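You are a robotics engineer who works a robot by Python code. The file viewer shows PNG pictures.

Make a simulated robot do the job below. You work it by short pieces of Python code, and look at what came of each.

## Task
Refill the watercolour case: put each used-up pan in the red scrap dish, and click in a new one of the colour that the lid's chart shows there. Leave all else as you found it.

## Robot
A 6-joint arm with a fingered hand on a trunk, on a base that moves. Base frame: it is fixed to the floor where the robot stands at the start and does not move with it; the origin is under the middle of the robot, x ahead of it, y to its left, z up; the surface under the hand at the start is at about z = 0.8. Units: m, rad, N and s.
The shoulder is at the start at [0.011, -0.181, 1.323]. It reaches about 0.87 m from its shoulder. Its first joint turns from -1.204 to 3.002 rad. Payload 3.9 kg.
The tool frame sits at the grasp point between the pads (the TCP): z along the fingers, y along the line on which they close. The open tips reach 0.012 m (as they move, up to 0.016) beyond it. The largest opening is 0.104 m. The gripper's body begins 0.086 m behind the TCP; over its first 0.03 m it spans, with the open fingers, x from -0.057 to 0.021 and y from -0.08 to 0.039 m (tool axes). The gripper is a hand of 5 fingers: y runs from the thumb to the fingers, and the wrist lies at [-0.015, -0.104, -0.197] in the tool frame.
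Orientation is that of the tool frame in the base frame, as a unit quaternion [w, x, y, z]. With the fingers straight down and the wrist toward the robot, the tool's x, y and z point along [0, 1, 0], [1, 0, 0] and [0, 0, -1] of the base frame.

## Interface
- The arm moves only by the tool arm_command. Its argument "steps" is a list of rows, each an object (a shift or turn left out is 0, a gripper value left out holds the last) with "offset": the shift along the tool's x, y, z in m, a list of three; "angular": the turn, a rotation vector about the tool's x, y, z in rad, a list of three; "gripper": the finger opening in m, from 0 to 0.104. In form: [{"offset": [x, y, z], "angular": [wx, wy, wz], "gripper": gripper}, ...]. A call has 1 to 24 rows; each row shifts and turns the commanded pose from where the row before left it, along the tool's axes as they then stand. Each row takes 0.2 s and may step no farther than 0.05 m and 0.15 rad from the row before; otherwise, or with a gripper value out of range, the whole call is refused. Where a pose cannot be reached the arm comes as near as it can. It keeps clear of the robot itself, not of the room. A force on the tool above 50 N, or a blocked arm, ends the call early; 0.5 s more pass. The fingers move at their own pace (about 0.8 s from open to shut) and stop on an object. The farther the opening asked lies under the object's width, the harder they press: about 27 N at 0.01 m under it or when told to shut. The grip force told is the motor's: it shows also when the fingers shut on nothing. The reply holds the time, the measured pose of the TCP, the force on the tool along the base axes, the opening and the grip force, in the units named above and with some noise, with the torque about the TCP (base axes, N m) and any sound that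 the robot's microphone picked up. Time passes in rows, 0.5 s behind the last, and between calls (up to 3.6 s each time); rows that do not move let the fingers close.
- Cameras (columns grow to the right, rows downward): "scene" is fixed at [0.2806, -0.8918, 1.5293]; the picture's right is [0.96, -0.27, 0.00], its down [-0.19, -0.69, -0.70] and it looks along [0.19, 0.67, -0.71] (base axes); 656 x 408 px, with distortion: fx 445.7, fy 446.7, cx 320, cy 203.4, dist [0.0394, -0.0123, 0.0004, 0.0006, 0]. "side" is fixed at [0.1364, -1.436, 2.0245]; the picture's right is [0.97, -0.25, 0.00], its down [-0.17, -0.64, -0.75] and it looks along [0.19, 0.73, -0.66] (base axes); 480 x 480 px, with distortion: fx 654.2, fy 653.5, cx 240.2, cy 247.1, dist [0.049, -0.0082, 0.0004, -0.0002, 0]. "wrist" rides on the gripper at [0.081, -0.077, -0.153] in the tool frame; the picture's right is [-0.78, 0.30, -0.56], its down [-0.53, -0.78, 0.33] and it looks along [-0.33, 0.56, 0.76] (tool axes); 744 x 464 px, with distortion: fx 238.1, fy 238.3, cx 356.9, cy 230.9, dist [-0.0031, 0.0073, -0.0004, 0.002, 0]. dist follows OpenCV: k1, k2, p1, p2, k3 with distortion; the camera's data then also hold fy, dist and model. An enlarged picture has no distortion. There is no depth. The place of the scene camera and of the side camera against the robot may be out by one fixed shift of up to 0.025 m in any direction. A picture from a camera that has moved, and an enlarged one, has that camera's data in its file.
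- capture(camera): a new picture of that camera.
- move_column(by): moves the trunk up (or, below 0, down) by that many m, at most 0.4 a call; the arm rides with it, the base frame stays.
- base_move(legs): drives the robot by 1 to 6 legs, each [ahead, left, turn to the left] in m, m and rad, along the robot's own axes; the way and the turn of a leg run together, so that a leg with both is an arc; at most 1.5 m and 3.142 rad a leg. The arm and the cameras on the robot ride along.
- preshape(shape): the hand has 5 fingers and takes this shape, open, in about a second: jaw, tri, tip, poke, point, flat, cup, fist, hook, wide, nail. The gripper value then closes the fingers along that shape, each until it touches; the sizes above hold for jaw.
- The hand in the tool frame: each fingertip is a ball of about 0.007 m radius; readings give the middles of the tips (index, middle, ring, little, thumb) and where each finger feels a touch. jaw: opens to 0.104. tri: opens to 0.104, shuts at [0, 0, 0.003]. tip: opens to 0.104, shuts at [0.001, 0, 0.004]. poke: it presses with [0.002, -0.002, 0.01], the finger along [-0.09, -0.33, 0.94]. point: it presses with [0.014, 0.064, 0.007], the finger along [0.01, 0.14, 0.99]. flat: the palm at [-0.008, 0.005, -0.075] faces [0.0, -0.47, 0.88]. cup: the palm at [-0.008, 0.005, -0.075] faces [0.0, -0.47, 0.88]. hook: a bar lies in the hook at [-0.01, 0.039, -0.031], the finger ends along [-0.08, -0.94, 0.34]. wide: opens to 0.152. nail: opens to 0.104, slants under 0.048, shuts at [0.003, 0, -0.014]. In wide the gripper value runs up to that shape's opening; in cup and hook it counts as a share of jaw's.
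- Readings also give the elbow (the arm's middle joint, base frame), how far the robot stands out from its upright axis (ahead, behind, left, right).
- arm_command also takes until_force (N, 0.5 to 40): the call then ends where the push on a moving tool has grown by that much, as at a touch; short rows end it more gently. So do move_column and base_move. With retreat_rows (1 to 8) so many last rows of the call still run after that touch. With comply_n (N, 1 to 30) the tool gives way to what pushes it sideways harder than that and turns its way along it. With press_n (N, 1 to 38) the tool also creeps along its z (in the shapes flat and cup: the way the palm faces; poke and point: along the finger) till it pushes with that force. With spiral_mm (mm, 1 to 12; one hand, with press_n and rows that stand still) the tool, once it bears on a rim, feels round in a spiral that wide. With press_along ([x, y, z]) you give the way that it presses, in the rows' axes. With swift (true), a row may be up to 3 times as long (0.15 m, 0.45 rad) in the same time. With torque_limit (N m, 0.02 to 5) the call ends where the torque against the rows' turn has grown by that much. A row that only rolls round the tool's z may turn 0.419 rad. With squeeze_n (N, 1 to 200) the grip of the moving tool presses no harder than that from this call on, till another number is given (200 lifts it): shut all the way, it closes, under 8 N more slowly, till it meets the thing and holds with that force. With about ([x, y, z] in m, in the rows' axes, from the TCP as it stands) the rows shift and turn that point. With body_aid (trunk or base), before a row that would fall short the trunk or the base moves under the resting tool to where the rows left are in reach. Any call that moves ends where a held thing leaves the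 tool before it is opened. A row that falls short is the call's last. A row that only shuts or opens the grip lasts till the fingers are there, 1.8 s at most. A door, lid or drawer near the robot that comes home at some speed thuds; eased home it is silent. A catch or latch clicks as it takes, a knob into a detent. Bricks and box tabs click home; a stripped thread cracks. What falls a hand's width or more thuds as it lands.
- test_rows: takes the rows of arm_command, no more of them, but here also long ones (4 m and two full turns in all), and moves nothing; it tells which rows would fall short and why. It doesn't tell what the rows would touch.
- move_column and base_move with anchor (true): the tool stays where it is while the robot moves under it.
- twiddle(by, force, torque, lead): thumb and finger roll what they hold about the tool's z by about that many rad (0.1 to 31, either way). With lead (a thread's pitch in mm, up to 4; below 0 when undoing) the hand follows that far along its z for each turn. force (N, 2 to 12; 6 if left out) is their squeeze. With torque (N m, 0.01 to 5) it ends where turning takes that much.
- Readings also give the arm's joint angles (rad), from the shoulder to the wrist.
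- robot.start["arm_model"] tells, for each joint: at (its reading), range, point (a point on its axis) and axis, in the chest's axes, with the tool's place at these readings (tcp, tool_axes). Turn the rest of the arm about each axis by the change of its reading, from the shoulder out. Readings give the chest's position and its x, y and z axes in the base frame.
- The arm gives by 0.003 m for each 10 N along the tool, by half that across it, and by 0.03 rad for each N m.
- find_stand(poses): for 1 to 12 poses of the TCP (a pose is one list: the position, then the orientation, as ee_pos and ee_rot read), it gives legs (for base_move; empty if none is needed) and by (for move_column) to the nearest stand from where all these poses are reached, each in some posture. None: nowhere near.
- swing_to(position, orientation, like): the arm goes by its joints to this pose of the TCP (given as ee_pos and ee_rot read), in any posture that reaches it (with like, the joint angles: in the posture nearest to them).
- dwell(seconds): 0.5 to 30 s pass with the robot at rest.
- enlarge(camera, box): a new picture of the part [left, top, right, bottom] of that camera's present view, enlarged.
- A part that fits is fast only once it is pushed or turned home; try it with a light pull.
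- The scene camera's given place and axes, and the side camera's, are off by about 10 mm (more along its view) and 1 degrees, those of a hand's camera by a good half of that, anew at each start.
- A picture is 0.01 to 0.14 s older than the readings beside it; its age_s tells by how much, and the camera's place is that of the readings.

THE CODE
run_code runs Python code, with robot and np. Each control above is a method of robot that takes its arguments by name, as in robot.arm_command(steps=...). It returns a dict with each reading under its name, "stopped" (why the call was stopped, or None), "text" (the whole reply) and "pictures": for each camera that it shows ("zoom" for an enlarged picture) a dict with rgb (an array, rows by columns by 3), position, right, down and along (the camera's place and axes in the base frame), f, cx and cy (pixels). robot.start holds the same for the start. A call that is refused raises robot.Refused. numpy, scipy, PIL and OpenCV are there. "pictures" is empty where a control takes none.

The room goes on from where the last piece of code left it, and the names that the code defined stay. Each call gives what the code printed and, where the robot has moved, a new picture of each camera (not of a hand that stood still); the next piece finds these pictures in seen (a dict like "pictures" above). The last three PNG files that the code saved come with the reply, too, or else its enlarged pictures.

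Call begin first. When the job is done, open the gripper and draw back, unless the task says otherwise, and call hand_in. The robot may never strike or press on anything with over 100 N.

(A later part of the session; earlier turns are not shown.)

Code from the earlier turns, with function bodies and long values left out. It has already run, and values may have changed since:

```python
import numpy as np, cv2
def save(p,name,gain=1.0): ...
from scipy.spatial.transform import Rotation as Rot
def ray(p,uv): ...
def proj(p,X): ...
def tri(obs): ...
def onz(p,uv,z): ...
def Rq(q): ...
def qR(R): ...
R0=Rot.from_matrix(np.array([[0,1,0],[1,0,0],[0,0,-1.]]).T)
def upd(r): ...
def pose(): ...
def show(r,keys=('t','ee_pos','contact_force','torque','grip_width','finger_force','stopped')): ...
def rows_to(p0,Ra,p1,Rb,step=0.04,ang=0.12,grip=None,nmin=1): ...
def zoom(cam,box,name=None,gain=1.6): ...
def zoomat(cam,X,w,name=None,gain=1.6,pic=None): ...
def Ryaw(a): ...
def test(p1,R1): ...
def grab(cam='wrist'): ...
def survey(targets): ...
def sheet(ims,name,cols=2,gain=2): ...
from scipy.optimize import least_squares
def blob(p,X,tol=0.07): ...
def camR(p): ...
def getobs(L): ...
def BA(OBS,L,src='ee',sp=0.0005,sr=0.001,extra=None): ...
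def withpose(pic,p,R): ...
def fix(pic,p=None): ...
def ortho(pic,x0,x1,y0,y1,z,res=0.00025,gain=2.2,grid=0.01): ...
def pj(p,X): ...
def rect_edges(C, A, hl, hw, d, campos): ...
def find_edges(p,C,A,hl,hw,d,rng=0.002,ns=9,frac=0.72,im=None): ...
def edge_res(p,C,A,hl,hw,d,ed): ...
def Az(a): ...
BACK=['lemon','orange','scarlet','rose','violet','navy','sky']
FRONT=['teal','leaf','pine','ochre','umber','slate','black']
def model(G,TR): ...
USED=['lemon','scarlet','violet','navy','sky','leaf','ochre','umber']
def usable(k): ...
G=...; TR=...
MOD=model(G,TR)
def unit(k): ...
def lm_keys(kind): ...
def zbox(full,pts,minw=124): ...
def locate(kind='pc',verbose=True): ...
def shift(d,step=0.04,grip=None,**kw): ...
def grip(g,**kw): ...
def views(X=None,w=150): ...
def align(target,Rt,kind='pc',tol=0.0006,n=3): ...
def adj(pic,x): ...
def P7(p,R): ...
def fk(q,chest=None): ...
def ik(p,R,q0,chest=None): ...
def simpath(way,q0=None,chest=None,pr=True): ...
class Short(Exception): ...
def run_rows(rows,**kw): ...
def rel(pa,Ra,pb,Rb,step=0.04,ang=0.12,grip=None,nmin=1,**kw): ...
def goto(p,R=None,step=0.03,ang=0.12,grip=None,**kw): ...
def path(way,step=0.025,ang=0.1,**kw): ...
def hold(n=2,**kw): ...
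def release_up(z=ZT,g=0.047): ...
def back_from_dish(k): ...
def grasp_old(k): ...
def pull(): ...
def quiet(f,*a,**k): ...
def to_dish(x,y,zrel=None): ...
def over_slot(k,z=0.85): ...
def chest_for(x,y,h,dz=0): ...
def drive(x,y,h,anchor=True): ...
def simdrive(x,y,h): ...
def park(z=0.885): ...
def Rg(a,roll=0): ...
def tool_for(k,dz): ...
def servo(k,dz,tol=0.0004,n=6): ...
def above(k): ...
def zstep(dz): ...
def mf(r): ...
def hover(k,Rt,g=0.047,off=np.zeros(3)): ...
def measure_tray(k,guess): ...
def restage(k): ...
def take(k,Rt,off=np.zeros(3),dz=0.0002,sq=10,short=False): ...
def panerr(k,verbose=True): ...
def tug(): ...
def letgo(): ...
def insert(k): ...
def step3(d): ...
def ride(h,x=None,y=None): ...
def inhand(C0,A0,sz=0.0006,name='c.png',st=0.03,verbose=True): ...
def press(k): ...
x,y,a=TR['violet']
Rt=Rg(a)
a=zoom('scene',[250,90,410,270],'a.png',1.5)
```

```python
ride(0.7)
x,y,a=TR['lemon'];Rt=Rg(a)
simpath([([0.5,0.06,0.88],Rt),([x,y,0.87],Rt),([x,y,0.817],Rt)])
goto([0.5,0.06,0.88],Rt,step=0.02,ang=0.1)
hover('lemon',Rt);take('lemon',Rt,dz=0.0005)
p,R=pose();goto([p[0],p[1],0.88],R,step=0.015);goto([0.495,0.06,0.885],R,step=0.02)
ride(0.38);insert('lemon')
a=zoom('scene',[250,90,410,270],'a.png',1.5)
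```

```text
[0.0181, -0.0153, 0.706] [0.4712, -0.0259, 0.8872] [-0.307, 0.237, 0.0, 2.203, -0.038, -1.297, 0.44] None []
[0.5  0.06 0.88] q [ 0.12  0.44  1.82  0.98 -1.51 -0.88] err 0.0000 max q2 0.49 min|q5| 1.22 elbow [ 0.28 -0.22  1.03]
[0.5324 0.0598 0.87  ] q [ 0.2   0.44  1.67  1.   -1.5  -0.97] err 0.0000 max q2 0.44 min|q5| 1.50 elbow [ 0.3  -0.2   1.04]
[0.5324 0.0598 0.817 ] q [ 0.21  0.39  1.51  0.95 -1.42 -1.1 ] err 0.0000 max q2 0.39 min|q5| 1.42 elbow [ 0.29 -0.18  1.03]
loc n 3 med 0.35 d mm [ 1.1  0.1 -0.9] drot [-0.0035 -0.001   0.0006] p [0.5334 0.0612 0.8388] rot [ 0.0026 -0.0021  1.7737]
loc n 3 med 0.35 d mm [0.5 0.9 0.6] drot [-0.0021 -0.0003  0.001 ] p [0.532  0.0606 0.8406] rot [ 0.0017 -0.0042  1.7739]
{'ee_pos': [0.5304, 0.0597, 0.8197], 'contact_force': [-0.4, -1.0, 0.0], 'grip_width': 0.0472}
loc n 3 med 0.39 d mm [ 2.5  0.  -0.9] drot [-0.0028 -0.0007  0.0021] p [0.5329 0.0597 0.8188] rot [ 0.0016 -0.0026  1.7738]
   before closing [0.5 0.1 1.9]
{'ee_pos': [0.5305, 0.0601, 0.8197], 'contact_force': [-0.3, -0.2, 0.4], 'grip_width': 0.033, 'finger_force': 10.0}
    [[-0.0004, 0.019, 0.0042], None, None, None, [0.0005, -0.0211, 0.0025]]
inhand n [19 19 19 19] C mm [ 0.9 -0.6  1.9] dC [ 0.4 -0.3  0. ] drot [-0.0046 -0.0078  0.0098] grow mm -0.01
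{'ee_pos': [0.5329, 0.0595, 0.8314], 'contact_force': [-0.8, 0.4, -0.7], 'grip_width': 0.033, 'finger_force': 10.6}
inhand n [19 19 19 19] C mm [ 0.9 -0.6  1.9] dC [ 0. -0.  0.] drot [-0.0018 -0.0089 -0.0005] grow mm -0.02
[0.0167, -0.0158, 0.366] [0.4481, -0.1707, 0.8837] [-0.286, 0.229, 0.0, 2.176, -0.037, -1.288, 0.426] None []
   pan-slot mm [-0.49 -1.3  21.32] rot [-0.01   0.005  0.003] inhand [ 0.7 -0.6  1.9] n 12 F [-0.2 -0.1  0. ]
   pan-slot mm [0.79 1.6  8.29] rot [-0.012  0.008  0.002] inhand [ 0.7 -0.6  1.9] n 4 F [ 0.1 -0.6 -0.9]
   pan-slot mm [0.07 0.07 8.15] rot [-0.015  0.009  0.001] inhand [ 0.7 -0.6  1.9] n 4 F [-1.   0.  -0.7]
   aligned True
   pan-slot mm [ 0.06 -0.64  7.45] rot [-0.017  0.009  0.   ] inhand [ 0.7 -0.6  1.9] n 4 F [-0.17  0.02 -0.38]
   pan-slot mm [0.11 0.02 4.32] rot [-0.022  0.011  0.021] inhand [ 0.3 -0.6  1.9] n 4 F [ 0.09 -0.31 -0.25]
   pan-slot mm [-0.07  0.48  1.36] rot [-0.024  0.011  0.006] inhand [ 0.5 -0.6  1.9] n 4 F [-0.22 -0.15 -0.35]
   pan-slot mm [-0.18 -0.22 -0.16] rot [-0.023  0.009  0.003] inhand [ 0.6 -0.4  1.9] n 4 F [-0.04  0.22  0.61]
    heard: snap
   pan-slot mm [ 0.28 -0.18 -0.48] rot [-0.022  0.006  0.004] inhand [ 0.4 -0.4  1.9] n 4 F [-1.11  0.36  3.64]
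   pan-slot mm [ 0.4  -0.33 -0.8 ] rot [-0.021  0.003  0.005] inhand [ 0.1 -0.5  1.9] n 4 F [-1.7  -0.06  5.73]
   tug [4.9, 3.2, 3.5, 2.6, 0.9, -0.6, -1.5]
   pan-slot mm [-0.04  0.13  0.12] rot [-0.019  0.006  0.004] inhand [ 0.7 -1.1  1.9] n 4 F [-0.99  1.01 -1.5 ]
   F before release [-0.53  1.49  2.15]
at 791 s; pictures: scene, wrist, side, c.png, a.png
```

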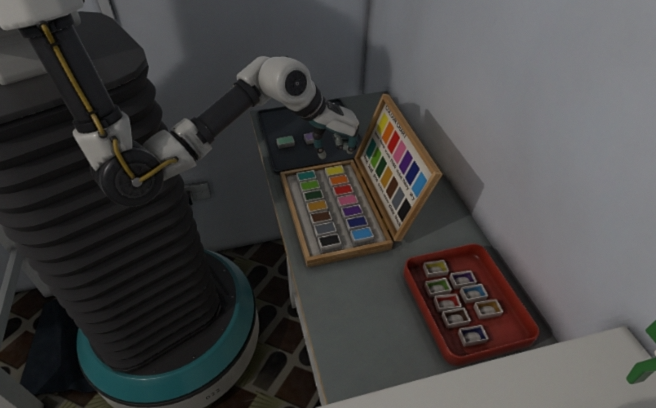

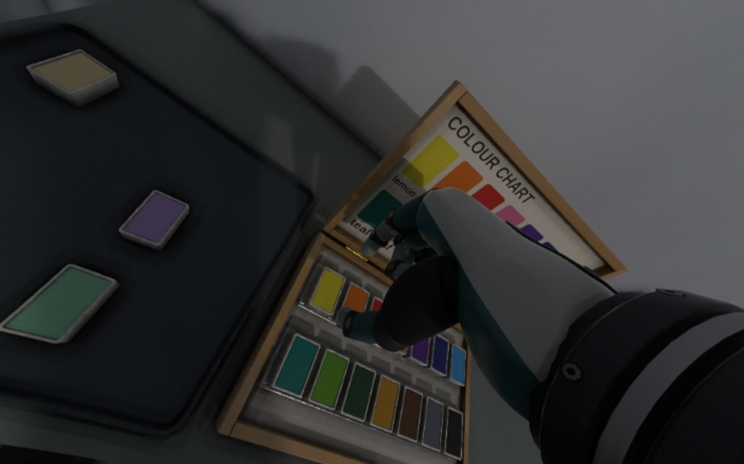

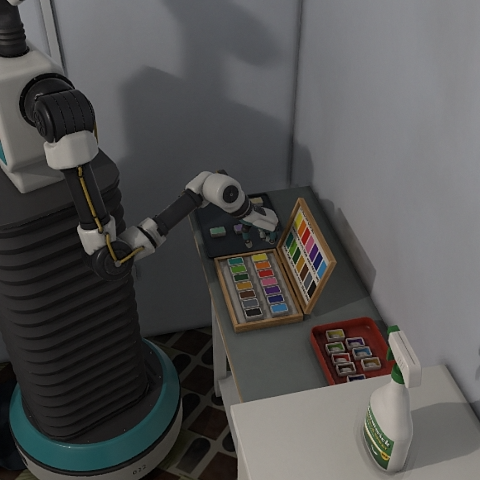

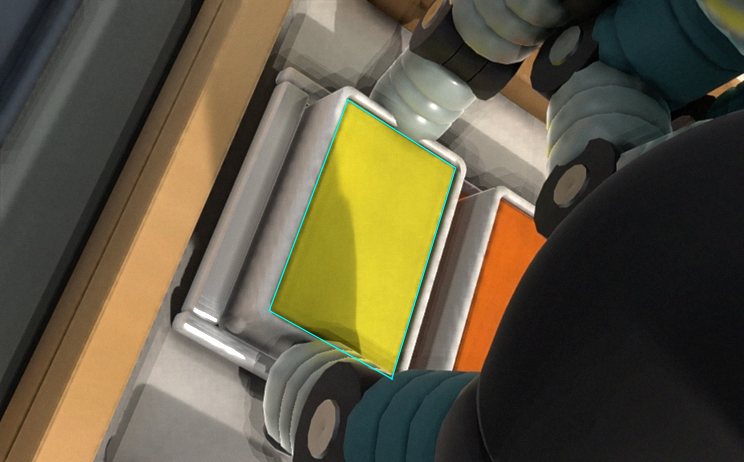

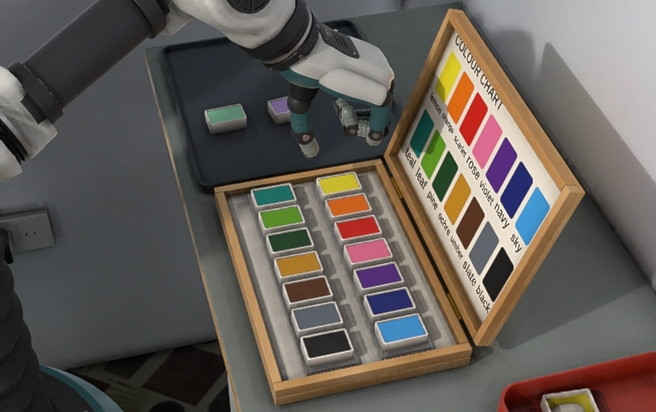

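```python
ride(0.0)
VV=[]
for pos,a in[([0.47,-0.33,0.93],0.45),([0.46,-0.39,0.95],-0.5)]:
    goto(pos,Ryaw(a),step=0.025);hold(3)
    p,R=locate('pc');full=withpose(grab(),p,R)
    for names in(FRONT[:4]+BACK[:4],FRONT[3:]+BACK[3:]):
        pts=np.array([MOD['p_'+k][0]+[i,j,0] for k in names for i in(-.02,.02) for j in(-.014,.014)])
        VV.append(withpose(zoom('wrist',zbox(full,pts)),p,R))
for k in FRONT[:5]+BACK:
    C,A=MOD['p_'+k][:2];E=[(z,find_edges(z,C,A,G['hl'],G['hw'],G['d'],rng=0.002,ns=9)) for z in VV];E=[e for e in E if len(e[1])>12]
    s=least_squares(lambda x:np.concatenate([edge_res(z,C+x[:3],(Rot.from_rotvec(x[3:])*Rot.from_matrix(A)).as_matrix(),G['hl'],G['hw'],G['d'],ed) for z,ed in E]),np.zeros(6),loss='soft_l1',x_scale=[.001]*3+[.03]*3)
    print('%-8s'%k,'new' if k in USED else 'old',len(E),np.round(s.x[:3]*1000,2),np.round(s.x[3:],3))
a=zoomat('wrist',[0.55,-0.27,0.87],480,'a.png',2)
goto([0.45,-0.33,1.04],R0,step=0.025)
r=upd(robot.preshape(shape='jaw'));r=grip(0.104,squeeze_n=200);show(r)
b=zoom('scene',[250,90,550,375],'b.png',1.5)
c=zoom('scene',[250,85,380,180],'c.png',1.5)
```

```text
[0.0136, -0.0173, -0.011] [0.3568, -0.322, 0.8853] [-0.305, 0.239, 0.0, 2.189, -0.037, -1.276, 0.447] None []
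loc n 17 med 0.15 d mm [-0.4  0.5  0.9] drot [ 0.0006 -0.0007  0.0013] p [ 0.4702 -0.3309  0.9301] rot [-0.0012  0.0064  0.4451]
loc n 15 med 0.20 d mm [-0.4  0.3  0.2] drot [-0.0003  0.      0.0025] p [ 0.4605 -0.3888  0.9515] rot [ 0.0018 -0.0041 -0.4964]
teal     old 1 [ 0.37  0.6  -1.12] [-0.003 -0.001  0.001]
leaf     new 3 [ 0.04  0.08 -0.08] [-0.014 -0.009  0.002]
pine     old 4 [-0.01  0.03  0.06] [-0.007  0.008  0.001]
ochre    new 4 [-0.11  0.01  0.33] [ 0.008 -0.002  0.001]
umber    new 4 [-0.07  0.03  0.03] [-0.006  0.007  0.003]
lemon    new 2 [ 0.14  0.05 -0.13] [-0.004 -0.009  0.004]
orange   old 2 [ 0.01 -0.06  0.25] [ 0.005 -0.008  0.   ]
scarlet  new 4 [-0.15 -0.1   0.49] [-0.004 -0.003  0.001]
rose     old 4 [-0.12 -0.01  0.29] [ 0.008 -0.008  0.001]
violet   new 4 [ 0.05 -0.05 -0.12] [0.004 0.007 0.011]
navy     new 4 [ 0.07 -0.11 -0.19] [0.014 0.011 0.004]
sky      new 3 [-0.09 -0.01  0.18] [-0.008  0.001  0.01 ]
{'t': 801.5, 'ee_pos': [0.4501, -0.3287, 1.0367], 'contact_force': [-0.1, -0.5, 0.6], 'torque': [0.02, -0.01, 0.01], 'grip_width': 0.099, 'finger_force': 0.1, 'stopped': None}
at 802 s; pictures: scene, wrist, side, a.png, b.png, c.png
```

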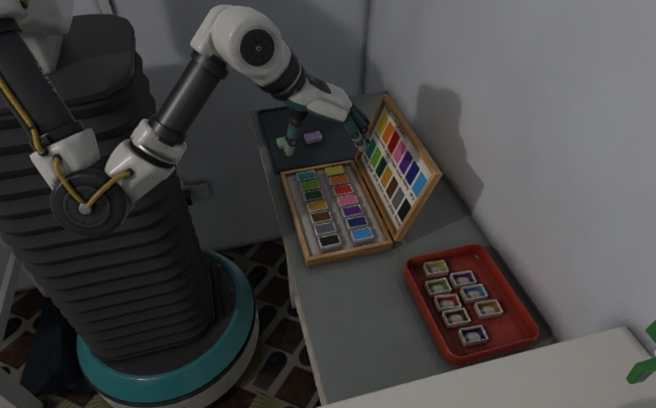

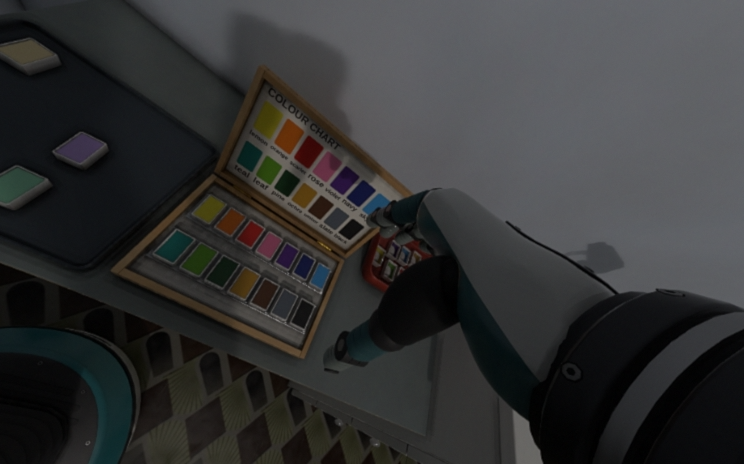

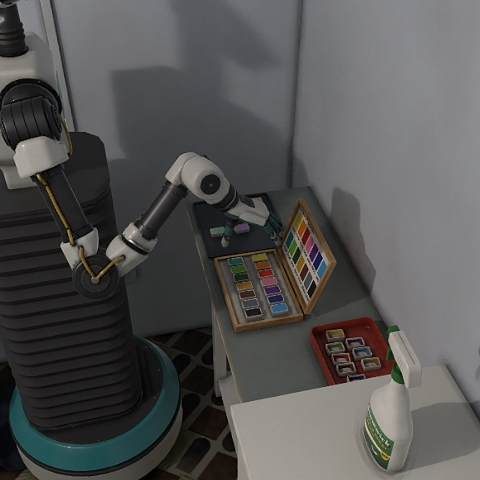

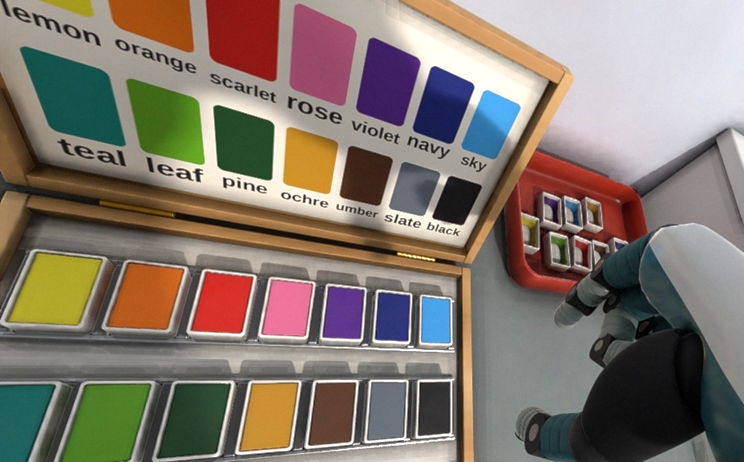

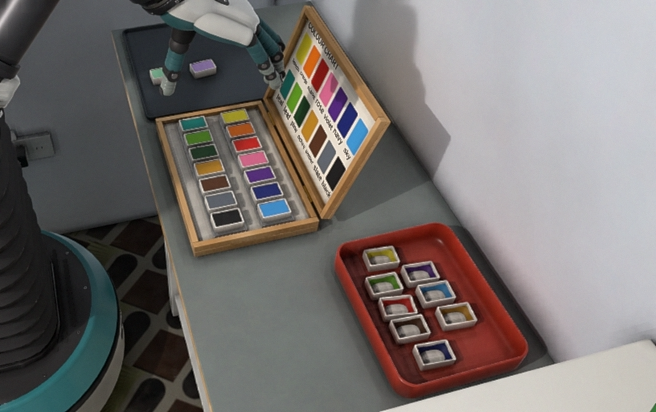

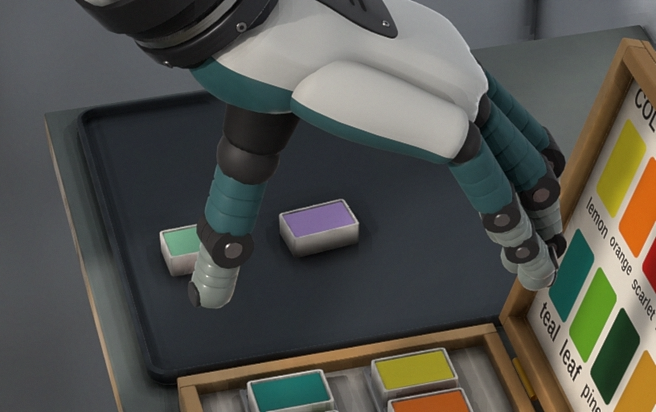

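Request:
hand_in()

```text
Handed in.
```

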